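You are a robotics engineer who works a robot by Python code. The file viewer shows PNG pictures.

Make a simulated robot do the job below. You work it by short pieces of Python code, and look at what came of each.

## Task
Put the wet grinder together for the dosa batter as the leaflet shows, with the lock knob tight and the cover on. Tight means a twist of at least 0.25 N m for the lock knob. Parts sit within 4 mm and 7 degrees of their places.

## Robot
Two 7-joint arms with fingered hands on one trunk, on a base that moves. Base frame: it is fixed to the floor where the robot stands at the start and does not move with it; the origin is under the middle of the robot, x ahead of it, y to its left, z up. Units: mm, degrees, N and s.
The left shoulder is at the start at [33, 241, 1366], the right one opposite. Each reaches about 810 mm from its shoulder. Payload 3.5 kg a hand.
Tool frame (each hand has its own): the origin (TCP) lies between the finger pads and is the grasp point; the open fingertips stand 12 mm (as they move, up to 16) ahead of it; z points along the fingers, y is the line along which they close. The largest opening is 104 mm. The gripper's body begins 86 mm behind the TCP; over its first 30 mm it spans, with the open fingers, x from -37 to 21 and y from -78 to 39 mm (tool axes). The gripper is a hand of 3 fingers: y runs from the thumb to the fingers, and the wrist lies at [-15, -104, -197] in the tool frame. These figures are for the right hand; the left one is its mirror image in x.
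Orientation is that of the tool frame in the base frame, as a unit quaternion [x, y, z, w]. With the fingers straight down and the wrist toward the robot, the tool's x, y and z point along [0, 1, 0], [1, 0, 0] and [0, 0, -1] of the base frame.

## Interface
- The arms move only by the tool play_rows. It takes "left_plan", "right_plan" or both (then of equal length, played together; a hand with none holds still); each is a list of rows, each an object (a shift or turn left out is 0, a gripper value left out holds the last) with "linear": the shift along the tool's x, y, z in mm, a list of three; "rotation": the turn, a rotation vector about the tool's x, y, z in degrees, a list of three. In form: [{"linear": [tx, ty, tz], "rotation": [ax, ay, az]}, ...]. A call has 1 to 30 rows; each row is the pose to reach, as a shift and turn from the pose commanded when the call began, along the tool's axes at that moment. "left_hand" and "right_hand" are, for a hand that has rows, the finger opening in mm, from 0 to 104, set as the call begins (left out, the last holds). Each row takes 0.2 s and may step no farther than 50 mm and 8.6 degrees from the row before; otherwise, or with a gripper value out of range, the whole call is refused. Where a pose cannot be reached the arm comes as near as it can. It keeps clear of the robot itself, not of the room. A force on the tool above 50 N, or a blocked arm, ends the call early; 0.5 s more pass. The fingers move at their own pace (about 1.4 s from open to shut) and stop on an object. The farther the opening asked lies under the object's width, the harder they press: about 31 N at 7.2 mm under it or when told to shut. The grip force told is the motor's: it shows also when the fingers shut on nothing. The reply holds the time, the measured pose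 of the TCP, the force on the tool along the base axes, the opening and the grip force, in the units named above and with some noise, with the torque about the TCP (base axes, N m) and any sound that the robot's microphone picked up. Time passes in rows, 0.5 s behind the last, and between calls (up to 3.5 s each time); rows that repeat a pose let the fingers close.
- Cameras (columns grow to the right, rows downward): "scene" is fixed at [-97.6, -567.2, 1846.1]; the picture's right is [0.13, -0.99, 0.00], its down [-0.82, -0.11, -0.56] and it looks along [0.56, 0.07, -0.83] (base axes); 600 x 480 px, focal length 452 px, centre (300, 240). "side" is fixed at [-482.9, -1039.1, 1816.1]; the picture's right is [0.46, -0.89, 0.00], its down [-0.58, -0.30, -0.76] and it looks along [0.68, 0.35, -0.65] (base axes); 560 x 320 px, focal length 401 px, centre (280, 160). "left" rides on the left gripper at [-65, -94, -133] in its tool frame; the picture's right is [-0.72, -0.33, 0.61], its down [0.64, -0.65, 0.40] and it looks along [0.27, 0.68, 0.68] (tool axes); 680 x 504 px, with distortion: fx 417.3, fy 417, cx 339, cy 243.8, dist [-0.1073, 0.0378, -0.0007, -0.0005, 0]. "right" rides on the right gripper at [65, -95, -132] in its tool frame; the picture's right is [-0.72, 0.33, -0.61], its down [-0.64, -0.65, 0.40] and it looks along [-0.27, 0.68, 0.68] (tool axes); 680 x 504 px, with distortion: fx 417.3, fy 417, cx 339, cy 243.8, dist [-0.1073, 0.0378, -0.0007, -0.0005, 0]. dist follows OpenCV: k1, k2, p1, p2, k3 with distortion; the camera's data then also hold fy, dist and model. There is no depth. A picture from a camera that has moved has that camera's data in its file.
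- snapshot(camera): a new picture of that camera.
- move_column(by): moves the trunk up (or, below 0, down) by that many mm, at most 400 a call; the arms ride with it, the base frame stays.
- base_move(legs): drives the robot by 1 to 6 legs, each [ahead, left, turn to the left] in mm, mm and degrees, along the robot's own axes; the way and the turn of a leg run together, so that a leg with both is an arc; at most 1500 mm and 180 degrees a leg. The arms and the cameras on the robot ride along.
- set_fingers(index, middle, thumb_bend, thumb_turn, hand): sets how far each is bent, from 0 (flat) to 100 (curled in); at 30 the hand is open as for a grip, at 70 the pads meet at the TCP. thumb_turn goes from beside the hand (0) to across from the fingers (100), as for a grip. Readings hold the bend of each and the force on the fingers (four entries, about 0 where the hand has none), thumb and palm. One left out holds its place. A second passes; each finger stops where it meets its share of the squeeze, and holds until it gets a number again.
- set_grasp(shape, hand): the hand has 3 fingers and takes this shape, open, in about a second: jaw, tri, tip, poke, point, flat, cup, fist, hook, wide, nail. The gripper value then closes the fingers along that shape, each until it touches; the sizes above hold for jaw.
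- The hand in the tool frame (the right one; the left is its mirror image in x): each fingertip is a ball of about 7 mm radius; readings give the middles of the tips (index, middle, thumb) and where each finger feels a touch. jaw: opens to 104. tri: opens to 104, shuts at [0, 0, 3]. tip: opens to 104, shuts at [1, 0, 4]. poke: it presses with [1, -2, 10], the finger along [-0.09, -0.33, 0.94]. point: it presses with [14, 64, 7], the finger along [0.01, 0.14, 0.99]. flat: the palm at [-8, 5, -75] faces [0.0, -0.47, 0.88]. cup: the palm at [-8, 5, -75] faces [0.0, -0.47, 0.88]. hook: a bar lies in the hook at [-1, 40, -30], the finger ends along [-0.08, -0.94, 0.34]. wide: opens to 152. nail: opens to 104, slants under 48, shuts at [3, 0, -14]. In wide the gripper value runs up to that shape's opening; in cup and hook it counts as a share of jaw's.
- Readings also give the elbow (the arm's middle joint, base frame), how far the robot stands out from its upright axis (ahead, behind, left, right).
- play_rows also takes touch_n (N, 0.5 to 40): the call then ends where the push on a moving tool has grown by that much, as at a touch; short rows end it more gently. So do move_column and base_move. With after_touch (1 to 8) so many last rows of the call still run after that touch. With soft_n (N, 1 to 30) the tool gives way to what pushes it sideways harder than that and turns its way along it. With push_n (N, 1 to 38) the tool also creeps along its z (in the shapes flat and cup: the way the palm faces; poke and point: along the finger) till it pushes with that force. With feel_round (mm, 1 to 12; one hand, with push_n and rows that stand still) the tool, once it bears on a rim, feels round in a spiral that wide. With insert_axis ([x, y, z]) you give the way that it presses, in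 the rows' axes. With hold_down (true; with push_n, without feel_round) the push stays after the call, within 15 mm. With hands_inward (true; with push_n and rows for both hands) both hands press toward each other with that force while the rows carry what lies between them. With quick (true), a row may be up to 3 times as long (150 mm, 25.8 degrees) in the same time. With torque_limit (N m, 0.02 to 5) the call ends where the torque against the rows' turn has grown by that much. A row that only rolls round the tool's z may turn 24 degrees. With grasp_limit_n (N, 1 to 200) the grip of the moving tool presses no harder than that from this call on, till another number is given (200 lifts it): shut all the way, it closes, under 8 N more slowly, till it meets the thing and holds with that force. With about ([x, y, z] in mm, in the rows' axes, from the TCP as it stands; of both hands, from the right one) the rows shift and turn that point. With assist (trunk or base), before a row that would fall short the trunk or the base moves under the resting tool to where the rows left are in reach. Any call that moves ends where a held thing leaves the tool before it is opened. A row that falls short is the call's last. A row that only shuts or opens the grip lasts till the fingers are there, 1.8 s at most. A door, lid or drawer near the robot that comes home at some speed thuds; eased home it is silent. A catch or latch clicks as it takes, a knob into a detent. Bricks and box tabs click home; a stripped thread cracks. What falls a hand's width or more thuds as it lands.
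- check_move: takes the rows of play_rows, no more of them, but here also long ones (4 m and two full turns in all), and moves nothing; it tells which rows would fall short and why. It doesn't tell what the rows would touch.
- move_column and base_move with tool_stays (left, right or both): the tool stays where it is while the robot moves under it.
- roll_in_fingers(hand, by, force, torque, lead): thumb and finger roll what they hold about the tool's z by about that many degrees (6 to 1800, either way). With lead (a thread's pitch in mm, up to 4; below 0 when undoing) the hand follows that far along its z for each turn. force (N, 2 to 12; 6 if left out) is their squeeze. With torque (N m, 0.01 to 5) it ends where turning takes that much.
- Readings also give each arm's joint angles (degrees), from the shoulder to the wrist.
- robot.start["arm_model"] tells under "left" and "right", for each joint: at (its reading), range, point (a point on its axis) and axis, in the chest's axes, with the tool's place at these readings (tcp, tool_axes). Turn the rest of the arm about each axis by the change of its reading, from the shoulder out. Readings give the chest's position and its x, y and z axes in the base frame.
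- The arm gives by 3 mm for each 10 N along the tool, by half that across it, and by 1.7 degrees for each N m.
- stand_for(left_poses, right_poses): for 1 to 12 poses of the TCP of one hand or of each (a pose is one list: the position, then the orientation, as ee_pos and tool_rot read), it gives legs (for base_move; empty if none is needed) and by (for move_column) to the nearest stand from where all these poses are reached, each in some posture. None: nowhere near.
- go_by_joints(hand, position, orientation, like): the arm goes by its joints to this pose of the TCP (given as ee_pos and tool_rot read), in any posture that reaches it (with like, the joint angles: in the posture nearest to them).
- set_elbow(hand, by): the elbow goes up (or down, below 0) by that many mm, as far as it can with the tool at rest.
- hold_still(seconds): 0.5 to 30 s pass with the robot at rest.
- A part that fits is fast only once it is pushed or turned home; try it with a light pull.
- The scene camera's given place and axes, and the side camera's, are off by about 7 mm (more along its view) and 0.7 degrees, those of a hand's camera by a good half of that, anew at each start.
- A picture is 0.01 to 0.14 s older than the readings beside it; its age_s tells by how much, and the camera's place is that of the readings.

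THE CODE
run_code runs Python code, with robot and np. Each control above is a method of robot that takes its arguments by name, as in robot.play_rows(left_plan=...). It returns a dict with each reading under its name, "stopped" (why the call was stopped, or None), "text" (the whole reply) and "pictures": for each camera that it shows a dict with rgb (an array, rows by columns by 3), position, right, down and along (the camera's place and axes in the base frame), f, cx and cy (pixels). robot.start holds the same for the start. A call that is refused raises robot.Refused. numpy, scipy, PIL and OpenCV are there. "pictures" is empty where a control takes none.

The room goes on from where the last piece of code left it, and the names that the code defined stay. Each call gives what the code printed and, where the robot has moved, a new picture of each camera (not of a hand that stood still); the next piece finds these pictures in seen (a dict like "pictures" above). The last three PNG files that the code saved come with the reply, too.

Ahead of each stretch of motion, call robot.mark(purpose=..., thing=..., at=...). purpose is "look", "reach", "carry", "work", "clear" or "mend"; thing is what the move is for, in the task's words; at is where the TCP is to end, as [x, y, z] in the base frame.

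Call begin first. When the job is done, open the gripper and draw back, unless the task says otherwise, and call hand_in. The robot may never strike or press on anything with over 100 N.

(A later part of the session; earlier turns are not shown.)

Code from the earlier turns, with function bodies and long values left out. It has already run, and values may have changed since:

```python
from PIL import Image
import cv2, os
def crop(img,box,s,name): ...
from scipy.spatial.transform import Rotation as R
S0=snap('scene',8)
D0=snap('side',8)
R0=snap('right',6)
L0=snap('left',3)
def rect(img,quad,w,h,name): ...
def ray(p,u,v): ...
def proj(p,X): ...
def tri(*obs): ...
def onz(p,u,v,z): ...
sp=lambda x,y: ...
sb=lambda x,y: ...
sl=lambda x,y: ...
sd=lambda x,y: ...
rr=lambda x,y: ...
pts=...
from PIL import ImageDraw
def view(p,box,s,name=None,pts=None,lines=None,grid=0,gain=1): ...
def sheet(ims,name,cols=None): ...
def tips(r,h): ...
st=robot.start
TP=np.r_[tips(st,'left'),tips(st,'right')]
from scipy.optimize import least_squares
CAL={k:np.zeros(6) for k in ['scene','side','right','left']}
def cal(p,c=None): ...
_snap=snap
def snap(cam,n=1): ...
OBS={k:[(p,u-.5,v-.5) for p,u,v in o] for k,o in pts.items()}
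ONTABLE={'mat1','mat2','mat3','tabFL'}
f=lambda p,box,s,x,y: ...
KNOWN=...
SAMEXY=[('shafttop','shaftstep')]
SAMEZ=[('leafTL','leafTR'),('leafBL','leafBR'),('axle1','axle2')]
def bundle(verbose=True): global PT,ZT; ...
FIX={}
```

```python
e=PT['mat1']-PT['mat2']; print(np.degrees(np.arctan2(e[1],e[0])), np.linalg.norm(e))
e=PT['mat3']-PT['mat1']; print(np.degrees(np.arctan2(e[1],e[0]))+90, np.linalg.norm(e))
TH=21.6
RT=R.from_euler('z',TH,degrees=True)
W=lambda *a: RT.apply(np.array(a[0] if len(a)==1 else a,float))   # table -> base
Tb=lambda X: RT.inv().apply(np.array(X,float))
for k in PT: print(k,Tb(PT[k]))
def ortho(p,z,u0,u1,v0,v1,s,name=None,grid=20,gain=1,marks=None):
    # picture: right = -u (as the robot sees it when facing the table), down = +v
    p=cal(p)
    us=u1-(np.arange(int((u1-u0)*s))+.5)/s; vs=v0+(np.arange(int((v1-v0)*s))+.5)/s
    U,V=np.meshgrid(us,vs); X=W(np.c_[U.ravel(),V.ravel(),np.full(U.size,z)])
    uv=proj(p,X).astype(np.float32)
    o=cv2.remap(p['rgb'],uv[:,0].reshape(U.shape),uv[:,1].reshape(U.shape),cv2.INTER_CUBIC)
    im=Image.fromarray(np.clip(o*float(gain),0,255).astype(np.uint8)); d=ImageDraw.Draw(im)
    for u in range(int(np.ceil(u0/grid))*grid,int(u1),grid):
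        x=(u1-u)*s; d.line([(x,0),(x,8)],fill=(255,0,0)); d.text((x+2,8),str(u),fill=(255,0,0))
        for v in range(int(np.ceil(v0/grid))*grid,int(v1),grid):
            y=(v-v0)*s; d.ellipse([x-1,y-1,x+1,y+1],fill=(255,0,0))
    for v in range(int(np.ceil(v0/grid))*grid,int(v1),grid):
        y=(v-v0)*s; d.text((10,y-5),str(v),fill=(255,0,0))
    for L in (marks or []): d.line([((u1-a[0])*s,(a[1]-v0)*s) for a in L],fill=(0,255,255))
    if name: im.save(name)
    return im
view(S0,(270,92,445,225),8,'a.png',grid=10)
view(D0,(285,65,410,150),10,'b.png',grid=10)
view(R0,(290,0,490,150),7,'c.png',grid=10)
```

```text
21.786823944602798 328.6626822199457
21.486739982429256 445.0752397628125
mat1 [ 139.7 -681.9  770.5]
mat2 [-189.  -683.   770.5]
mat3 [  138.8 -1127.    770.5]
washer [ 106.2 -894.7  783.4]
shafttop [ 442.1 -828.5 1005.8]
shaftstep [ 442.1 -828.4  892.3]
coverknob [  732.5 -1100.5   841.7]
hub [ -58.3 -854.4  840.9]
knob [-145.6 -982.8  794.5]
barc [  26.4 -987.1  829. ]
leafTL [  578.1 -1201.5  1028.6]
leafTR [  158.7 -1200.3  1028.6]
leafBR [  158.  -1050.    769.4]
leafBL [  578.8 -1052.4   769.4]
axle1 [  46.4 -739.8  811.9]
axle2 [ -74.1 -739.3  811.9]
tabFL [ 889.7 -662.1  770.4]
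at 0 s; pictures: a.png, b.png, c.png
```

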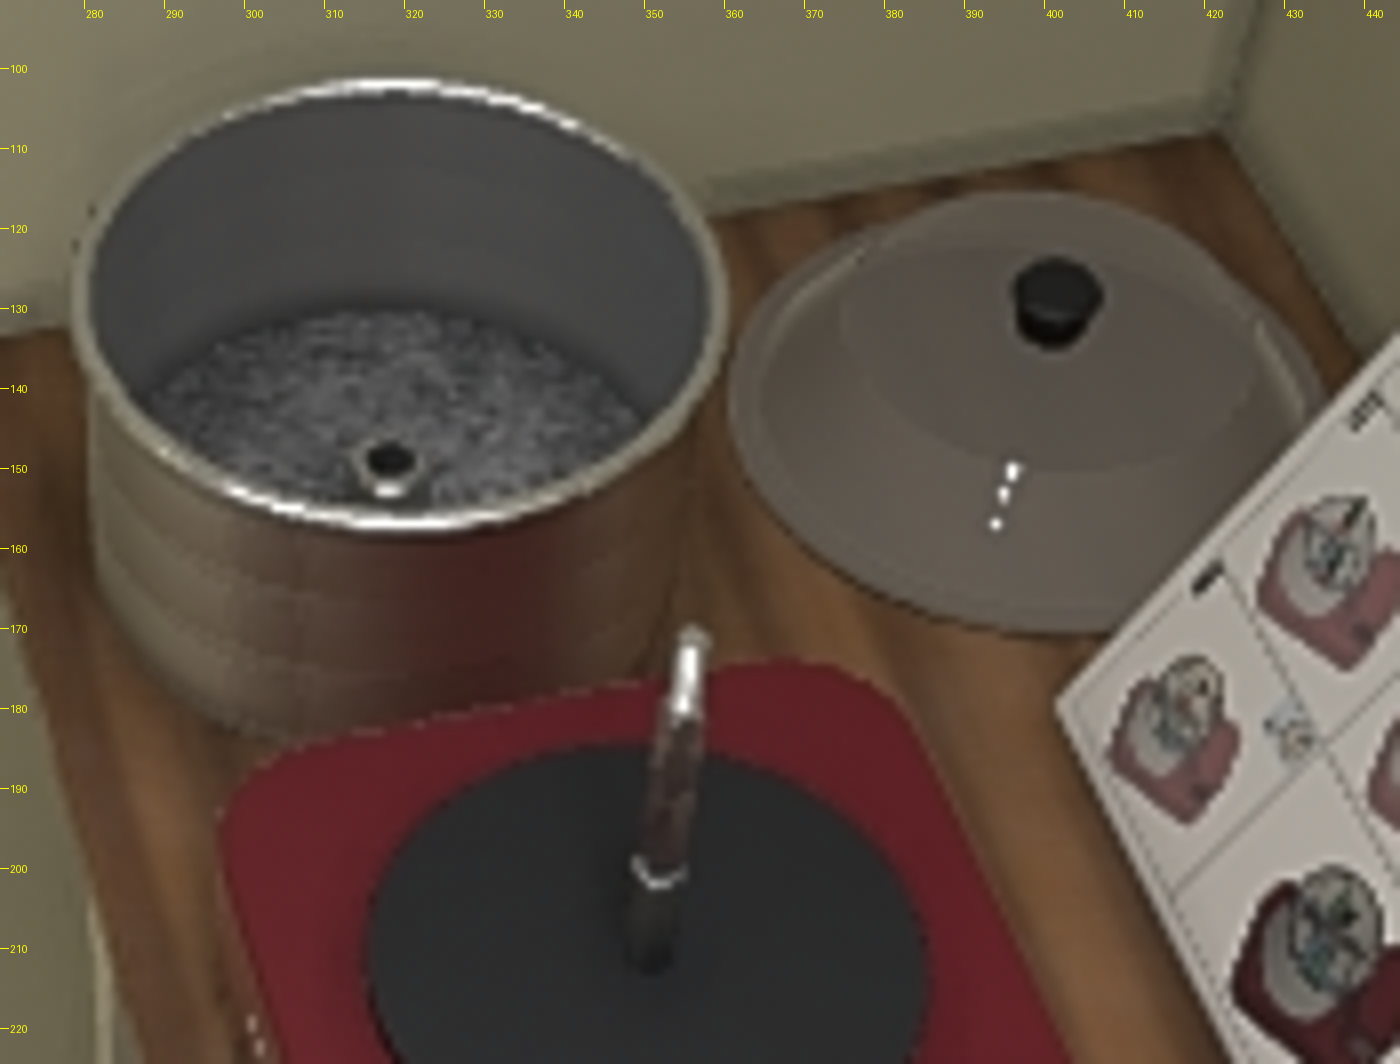

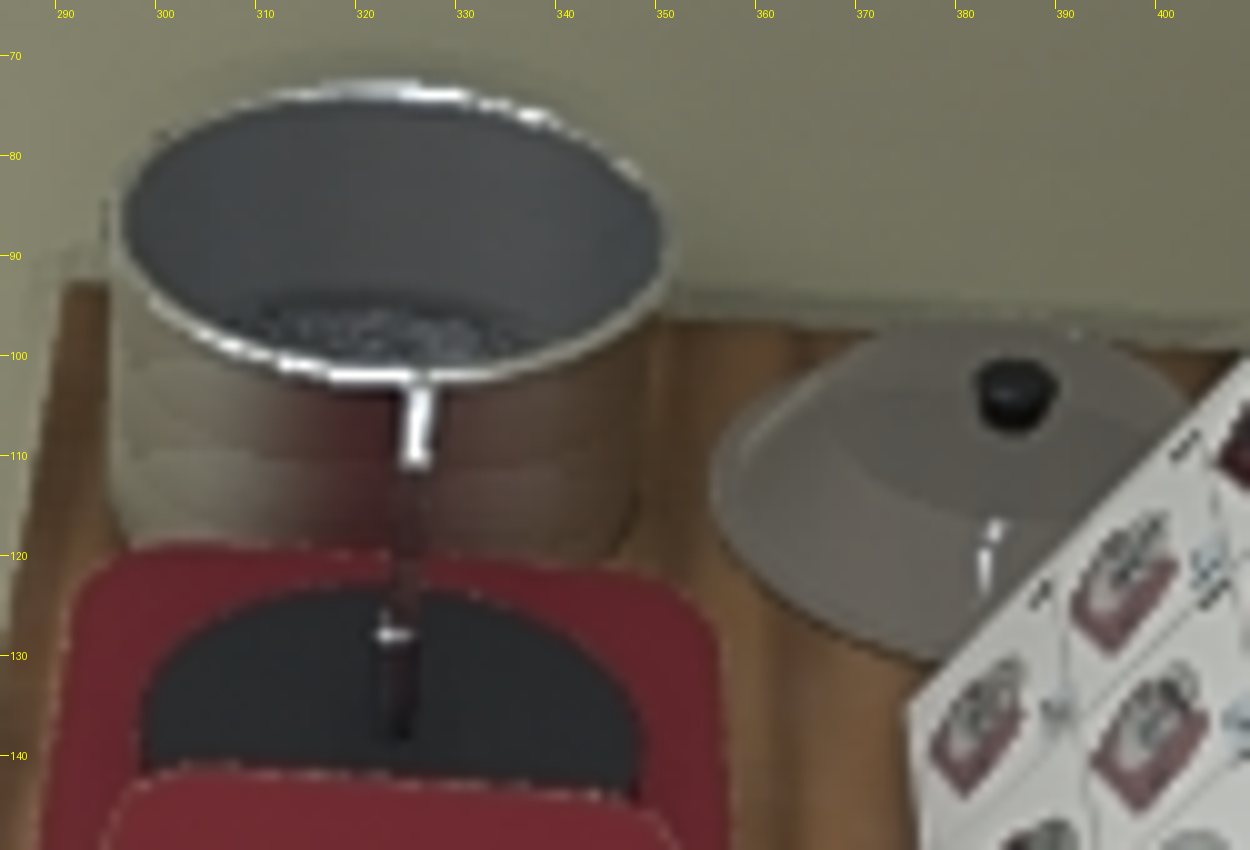

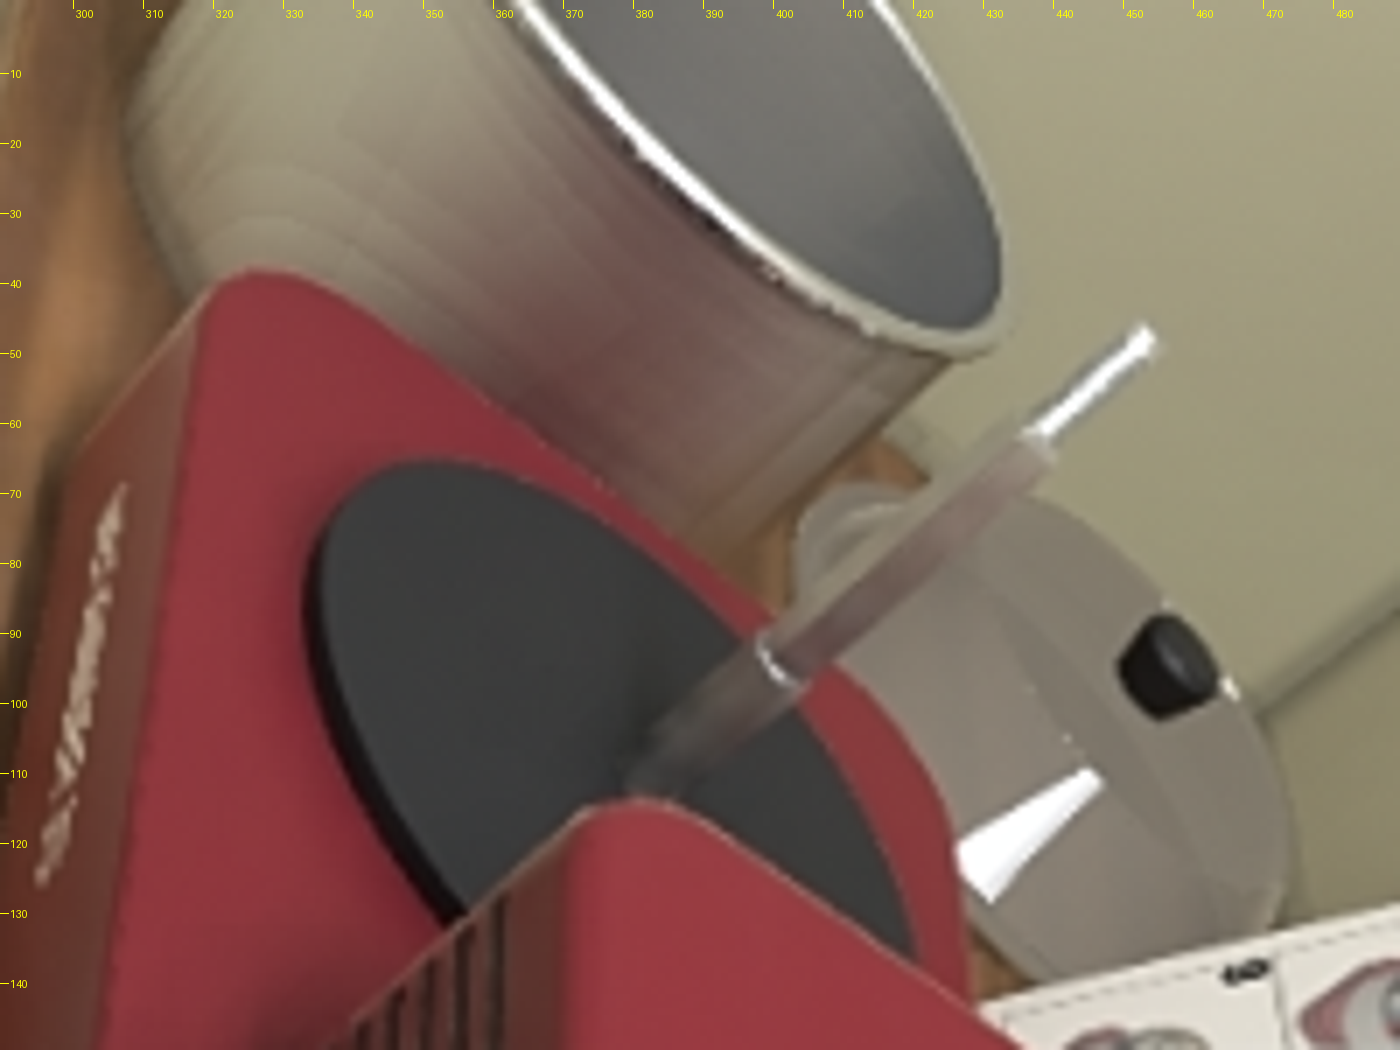

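```python
def px(box,s,L): return [(box[0]+x/s-.5,box[1]+y/s-.5) for x,y in L]
def fitcirc(obs,z0,fixz=False):
    rays=[ray(cal(p),u,v) for p,L in obs for u,v in L]
    O=np.array([r[0] for r in rays]);D=np.array([r[1] for r in rays])
    def pts(z): return O+D*((z-O[:,2])/D[:,2])[:,None]
    def res(x):
        z=z0 if fixz else x[3]; Q=pts(z); return np.hypot(Q[:,0]-x[0],Q[:,1]-x[1])-x[2]
    Q=pts(z0); c=Q.mean(0)
    s=least_squares(res,[c[0],c[1],np.linalg.norm(Q-c,axis=1).mean(),z0])
    return Tb([s.x[0],s.x[1],s.x[3]]),round(s.x[2],1),np.round(s.fun,1)
A=((270,92),8);B=((285,65),10);C=((290,0),7)
print('rim inner',fitcirc([(S0,px(*A,[(93,300),(130,205),(230,125),(400,93),(560,128),(670,205),(709,295),(680,385),(560,480),(400,514),(250,485),(130,395)])),
 (D0,px(*B,[(123,218),(170,145),(280,105),(400,100),(530,124),(630,180),(663,240),(620,310),(520,355),(400,367),(270,348),(160,290)])),
 (R0,px(*C,[(540,0),(650,135),(800,265),(900,320),(960,330),(1002,275),(965,145),(875,8)]))],900))
print('turntable',fitcirc([(S0,px(*A,[(367,950),(420,830),(520,765),(640,744),(780,770),(880,850),(929,970)])),
 (D0,px(*B,[(141,730),(175,655),(260,603),(350,585),(500,600),(600,655),(643,740)])),
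 (R0,px(*C,[(320,590),(345,500),(430,461),(530,480),(650,550),(740,635),(850,780),(915,950),(460,910),(365,760)]))],840))
print('cover',fitcirc([(S0,px(*A,[(728,400),(760,300),(820,245),(760,510),(870,590),(1050,632),(1320,370),(1280,300)])),
 (D0,px(*B,[(711,490),(735,425),(760,580),(900,655)])),(R0,px(*C,[(795,540),(815,495),(860,482),(1040,975)]))],775))
def circ(c,r,n=60):
    a=np.linspace(0,2*np.pi,n); return W(np.c_[c[0]+r*np.cos(a),c[1]+r*np.sin(a),np.full(n,c[2])])
print(Tb(tri((cal(R0),*px(*C,[(1037,447)])[0]),(cal(D0),*px(*B,[(415,465)])[0]),(cal(S0),*px(*A,[(680,715)])[0]))[0]))
for p in (S0,):
    o,d=ray(cal(p),*px(*A,[(391,461)])[0]); print([Tb(o+d*(z-o[2])/d[2]) for z in (790,800,810,820)])
sheet([ortho(S0,835,250-30,600,-980,-680,2.5),ortho(S0,930,220,600,-980,-680,2.5)],'a.png',1)
```

```text
rim inner (array([ 731.9, -818.1,  902.5]), np.float64(117.0), array([ 1.1, -0.9,  0.8,  0.4, -0.6,  1. ,  1.4, -1.1, -0.9,  2.1,  2.2,
        0.5,  0.4,  0.8, -0.8, -2.6, -0.7,  1.7,  2.9, -0.7, -1.7, -1.8,
       -0.7, -0.5, -2. ,  0.9,  0.5, -0.2, -0.5, -0.9,  1.1, -1.4]))
turntable (array([ 440.5, -829.4,  845.8]), np.float64(100.1), array([-0.3, -1.8, -1.8, -0.9,  1.5, -1.2, -1.9, -1. , -3. , -2.5, -1.4,
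        2. ,  1.6, -1.2,  1.1,  0.9,  0.7,  1.8,  2.8,  1.5,  1.3, -1.9,
        1.8,  1.8]))
cover (array([  733.9, -1102.8,   774.2]), np.float64(130.3), array([-0.8, -0.6,  1. ,  4.9,  2.2, -1. , -2.5,  3.6, -2.4, -3.9,  0.2,
        2. ,  1. ,  0.8, -0.9, -3.8]))
[ 439.2 -828.3  972.7]
[array([ 755.7, -824.8,  790. ]), array([ 745.8, -821.7,  800. ]), array([ 735.9, -818.6,  810. ]), array([ 726. , -815.5,  820. ])]
at 0 s; pictures: a.png
```

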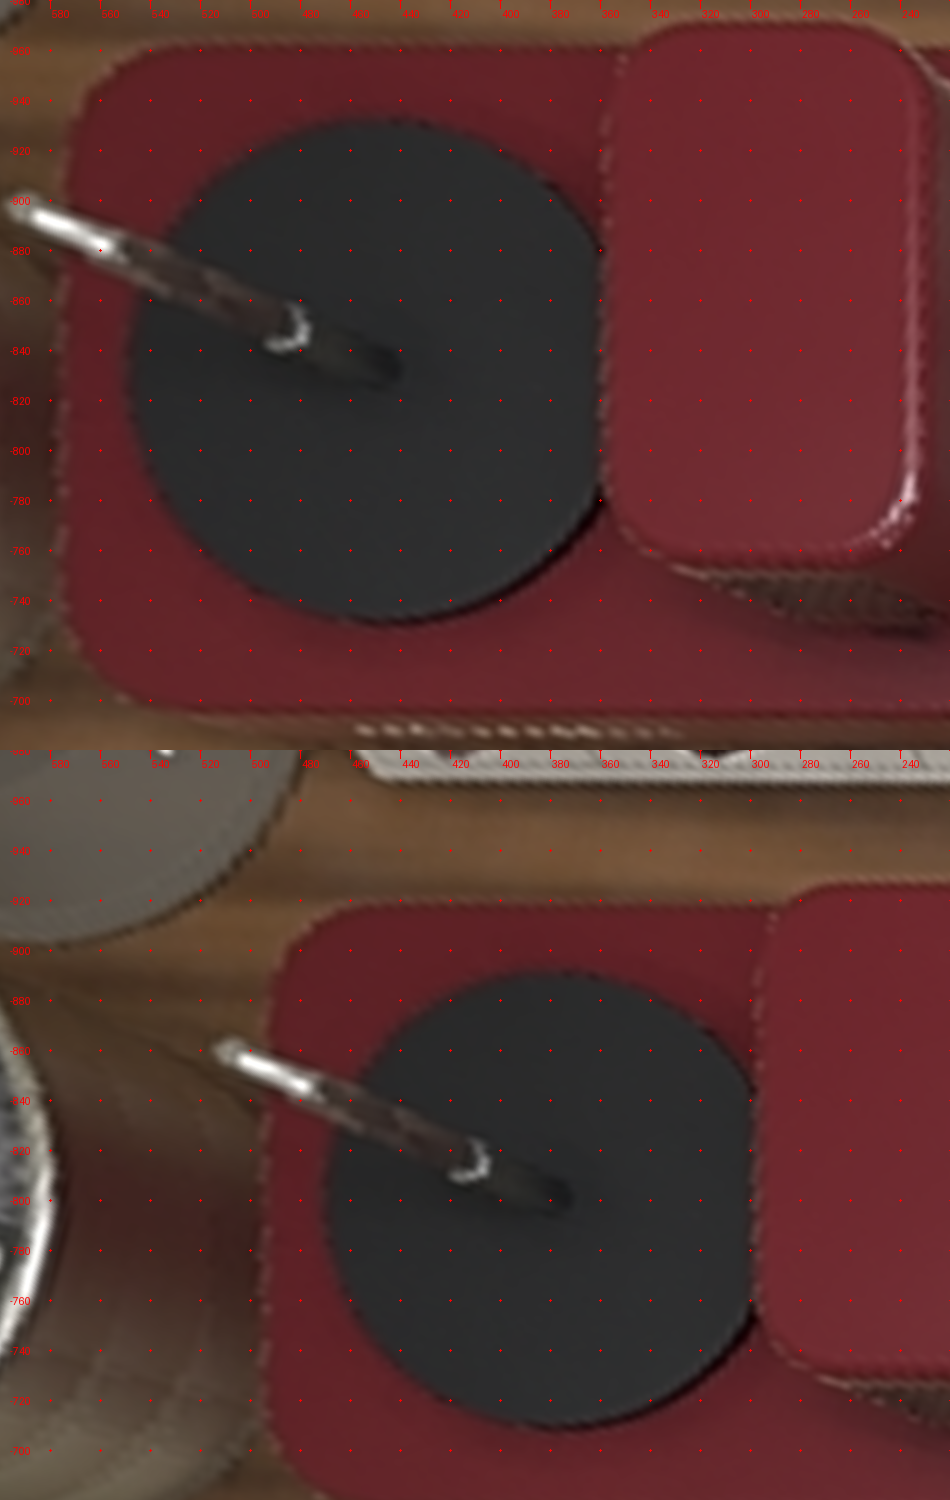

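```python
view(S0,(335,315,475,445),10,'a.png',grid=10)
view(D0,(270,190,360,290),13,'b.png',grid=10)
view(S0,(435,285,550,430),10,'c.png',grid=10)
```

```text
at 0 s; pictures: a.png, b.png, c.png
```

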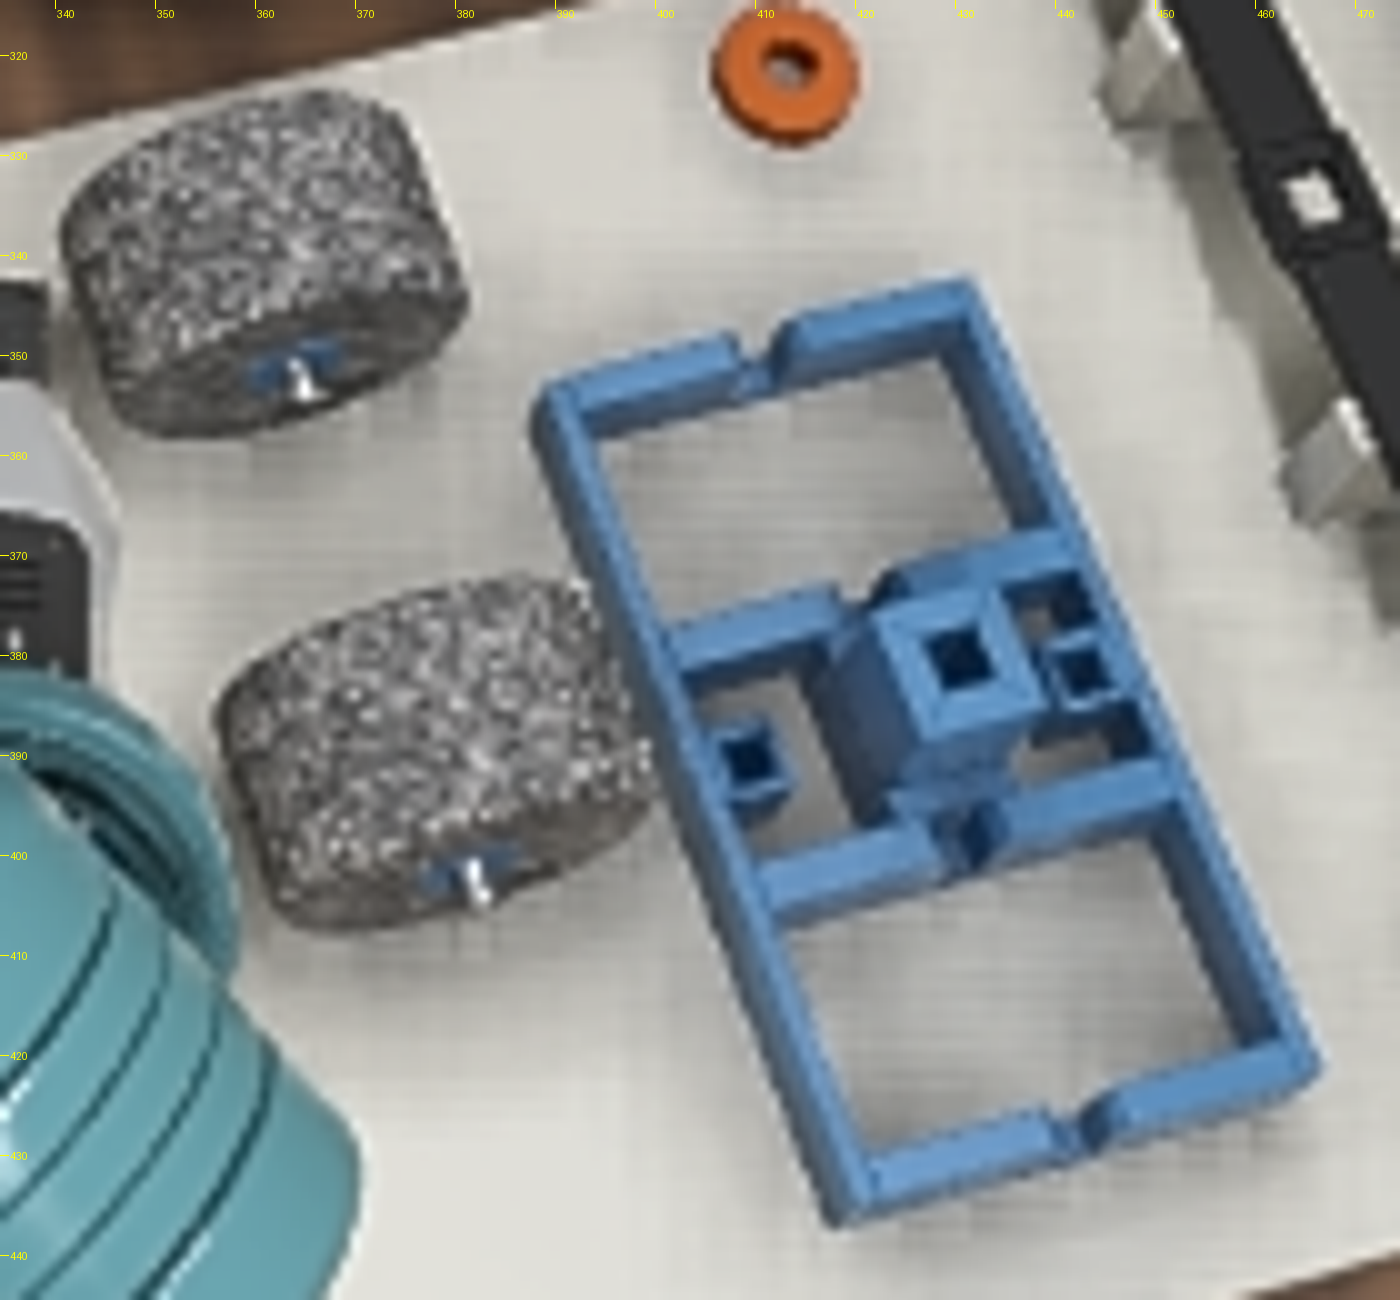

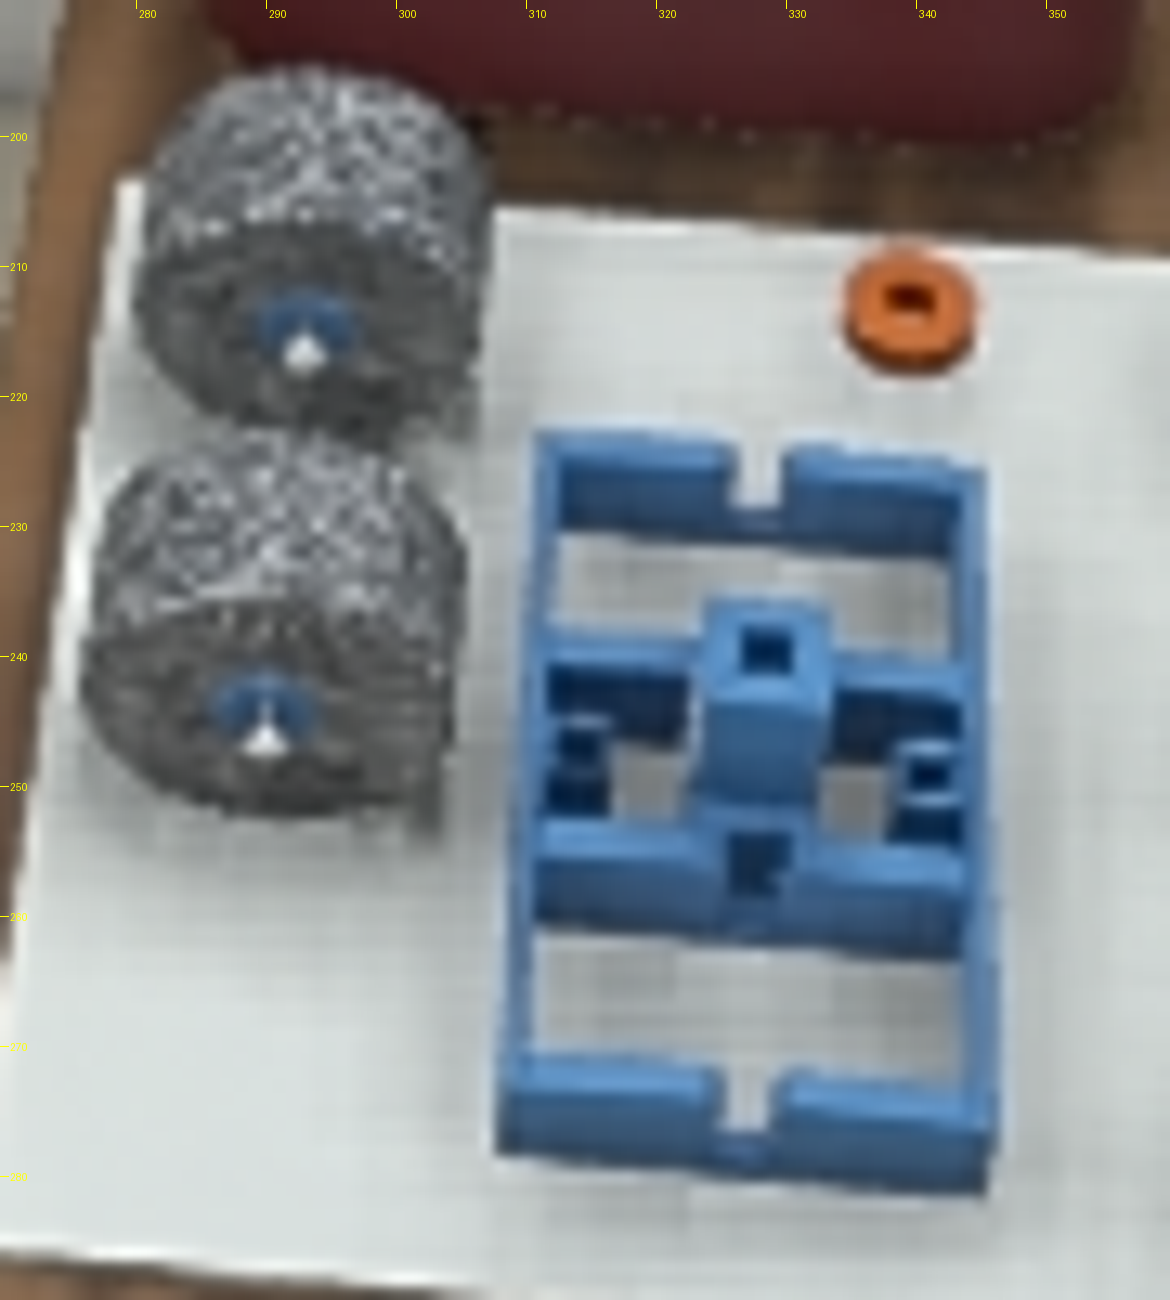

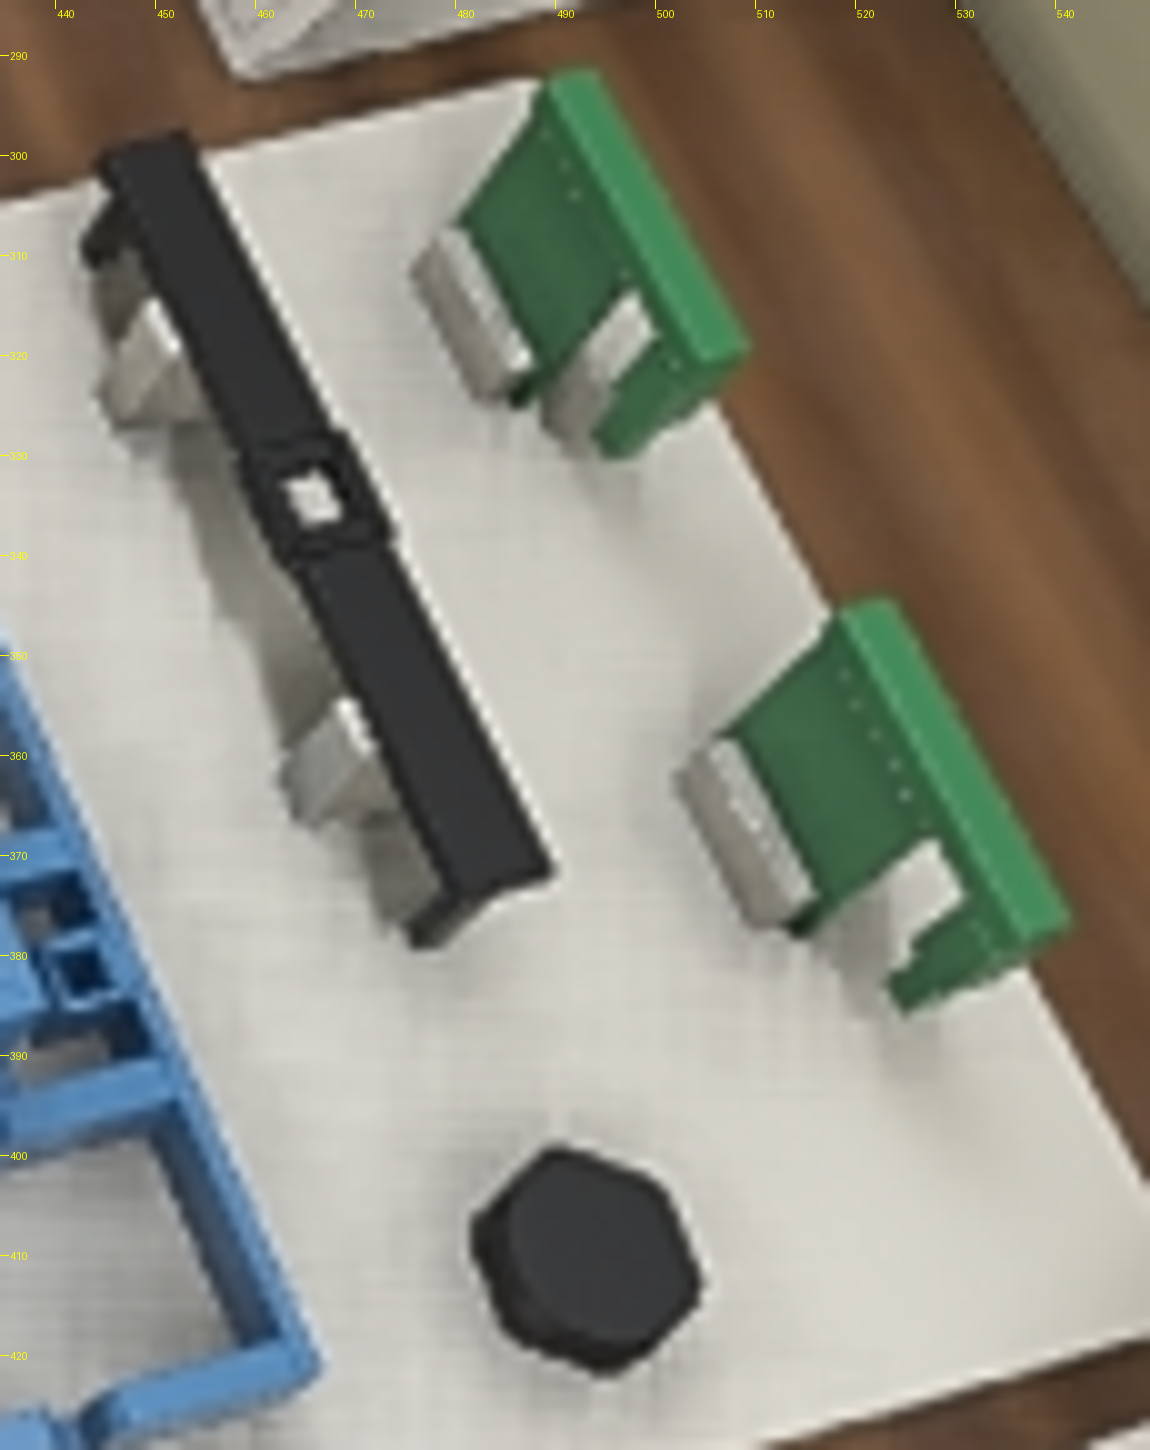

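```python
A=((335,315),10);B=((270,190),13);C=((435,285),10)
def T2(*o):
    X,r=tri(*[(cal(p),*px(*bx,[xy])[0]) for p,bx,xy in o]); return Tb(X),r
for n,a,b in [('c+u+v',(548,385),(535,430)),('c+u-v',(968,279),(987,468)),('c-u+v',(860,1207),(498,1080)),('c-u-v',(1322,1070),(999,1132)),
  ('hub',(960,657),(766,650)),('hub++',(873,610),(706,596)),('hub--',(1047,707),(835,706)),('sock+v',(748,758),(580,748)),('sock-v',(1083,671),(928,773)),
  ('notch+u',(755,330),(758,452)),('notch-u',(1070,1115),(745,1090)),('bot c-u+v',(830,1228),(496,1153)),('ax1',(305,392),(303,352)),('ax2',(480,897),(264,740)),('hubface1',(295,362),(305,322)),('hubface2',(472,867),(264,703))]:
    print(n,*T2((S0,A,a),(D0,B,b)))
# wall
for uv in [(0,320),(140,287),(280,258)]: print('base',Tb(onz(cal(S0),*uv,0)))
for uv in [(440,450),(600,230)]: print('baseL',Tb(onz(cal(L0),*uv,0)))
for uv in [(300,258),(320,300),(345,400),(375,478),(530,283),(598,385),(423,108)]: print(Tb(onz(cal(S0),*uv,770)))
sheet([ortho(S0,806,-170,150,-1140,-680,3),ortho(S0,829,-170,150,-1140,-680,3)],'a.png')
view(D0,(355,190,425,295),12,'b.png',grid=10)
view(R0,(415,380,550,504),9,'c.png',grid=10)
```

```text
c+u+v [  35.1 -799.   802.6] [-0.1  0.1  0.1 -0.1]
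c+u-v [  37.2 -911.   798.2] [ 0.4 -0.4 -0.3  0.2]
c-u+v [-155.5 -798.9  803.2] [ 0. -0. -0.  0.]
c-u-v [-153.7 -910.8  798. ] [ 0. -0. -0.  0.]
hub [ -59.  -854.6  841.4] [-0.  0.  0. -0.]
hub++ [ -44.1 -840.4  840.6] [-0.  0.  0. -0.]
hub-- [ -73.5 -869.9  840.7] [ 0.2 -0.2 -0.2  0.1]
sock+v [ -58.2 -813.8  797.6] [ 0. -0. -0.  0.]
sock-v [ -59.5 -895.8  801. ] [ 0.1 -0.1 -0.1  0. ]
notch+u [  37.5 -854.7  797.8] [ 0.1 -0.1 -0.1  0. ]
notch-u [-148.1 -853.9  796.3] [ 0.2 -0.2 -0.2  0.1]
bot c-u+v [-153.8 -799.9  771.8] [ 0. -0. -0.  0.]
ax1 [  44.2 -739.3  814.4] [-0.  0.  0. -0.]
ax2 [ -75.6 -739.4  813.2] [ 0. -0. -0.  0.]
hubface1 [  50.8 -738.9  818. ] [ 0.1 -0.1 -0.1  0. ]
hubface2 [ -70.3 -738.6  820. ] [ 0.1 -0.1 -0.1  0. ]
base [857.  584.5   0. ]
base [872.3 -25.5   0. ]
base [ 866.6 -690.5    0. ]
baseL [910.4 146.2   0. ]
baseL [ 865.1 -724.1    0. ]
[ 370.  -663.5  770. ]
[ 228.7 -682.3  770. ]
[ -35.9 -668.1  770. ]
[-206.7 -681.   770. ]
[  136.7 -1250.9   770. ]
[ -151.6 -1261.6   770. ]
[  884.6 -1256.8   770. ]
at 0 s; pictures: a.png, b.png, c.png
```

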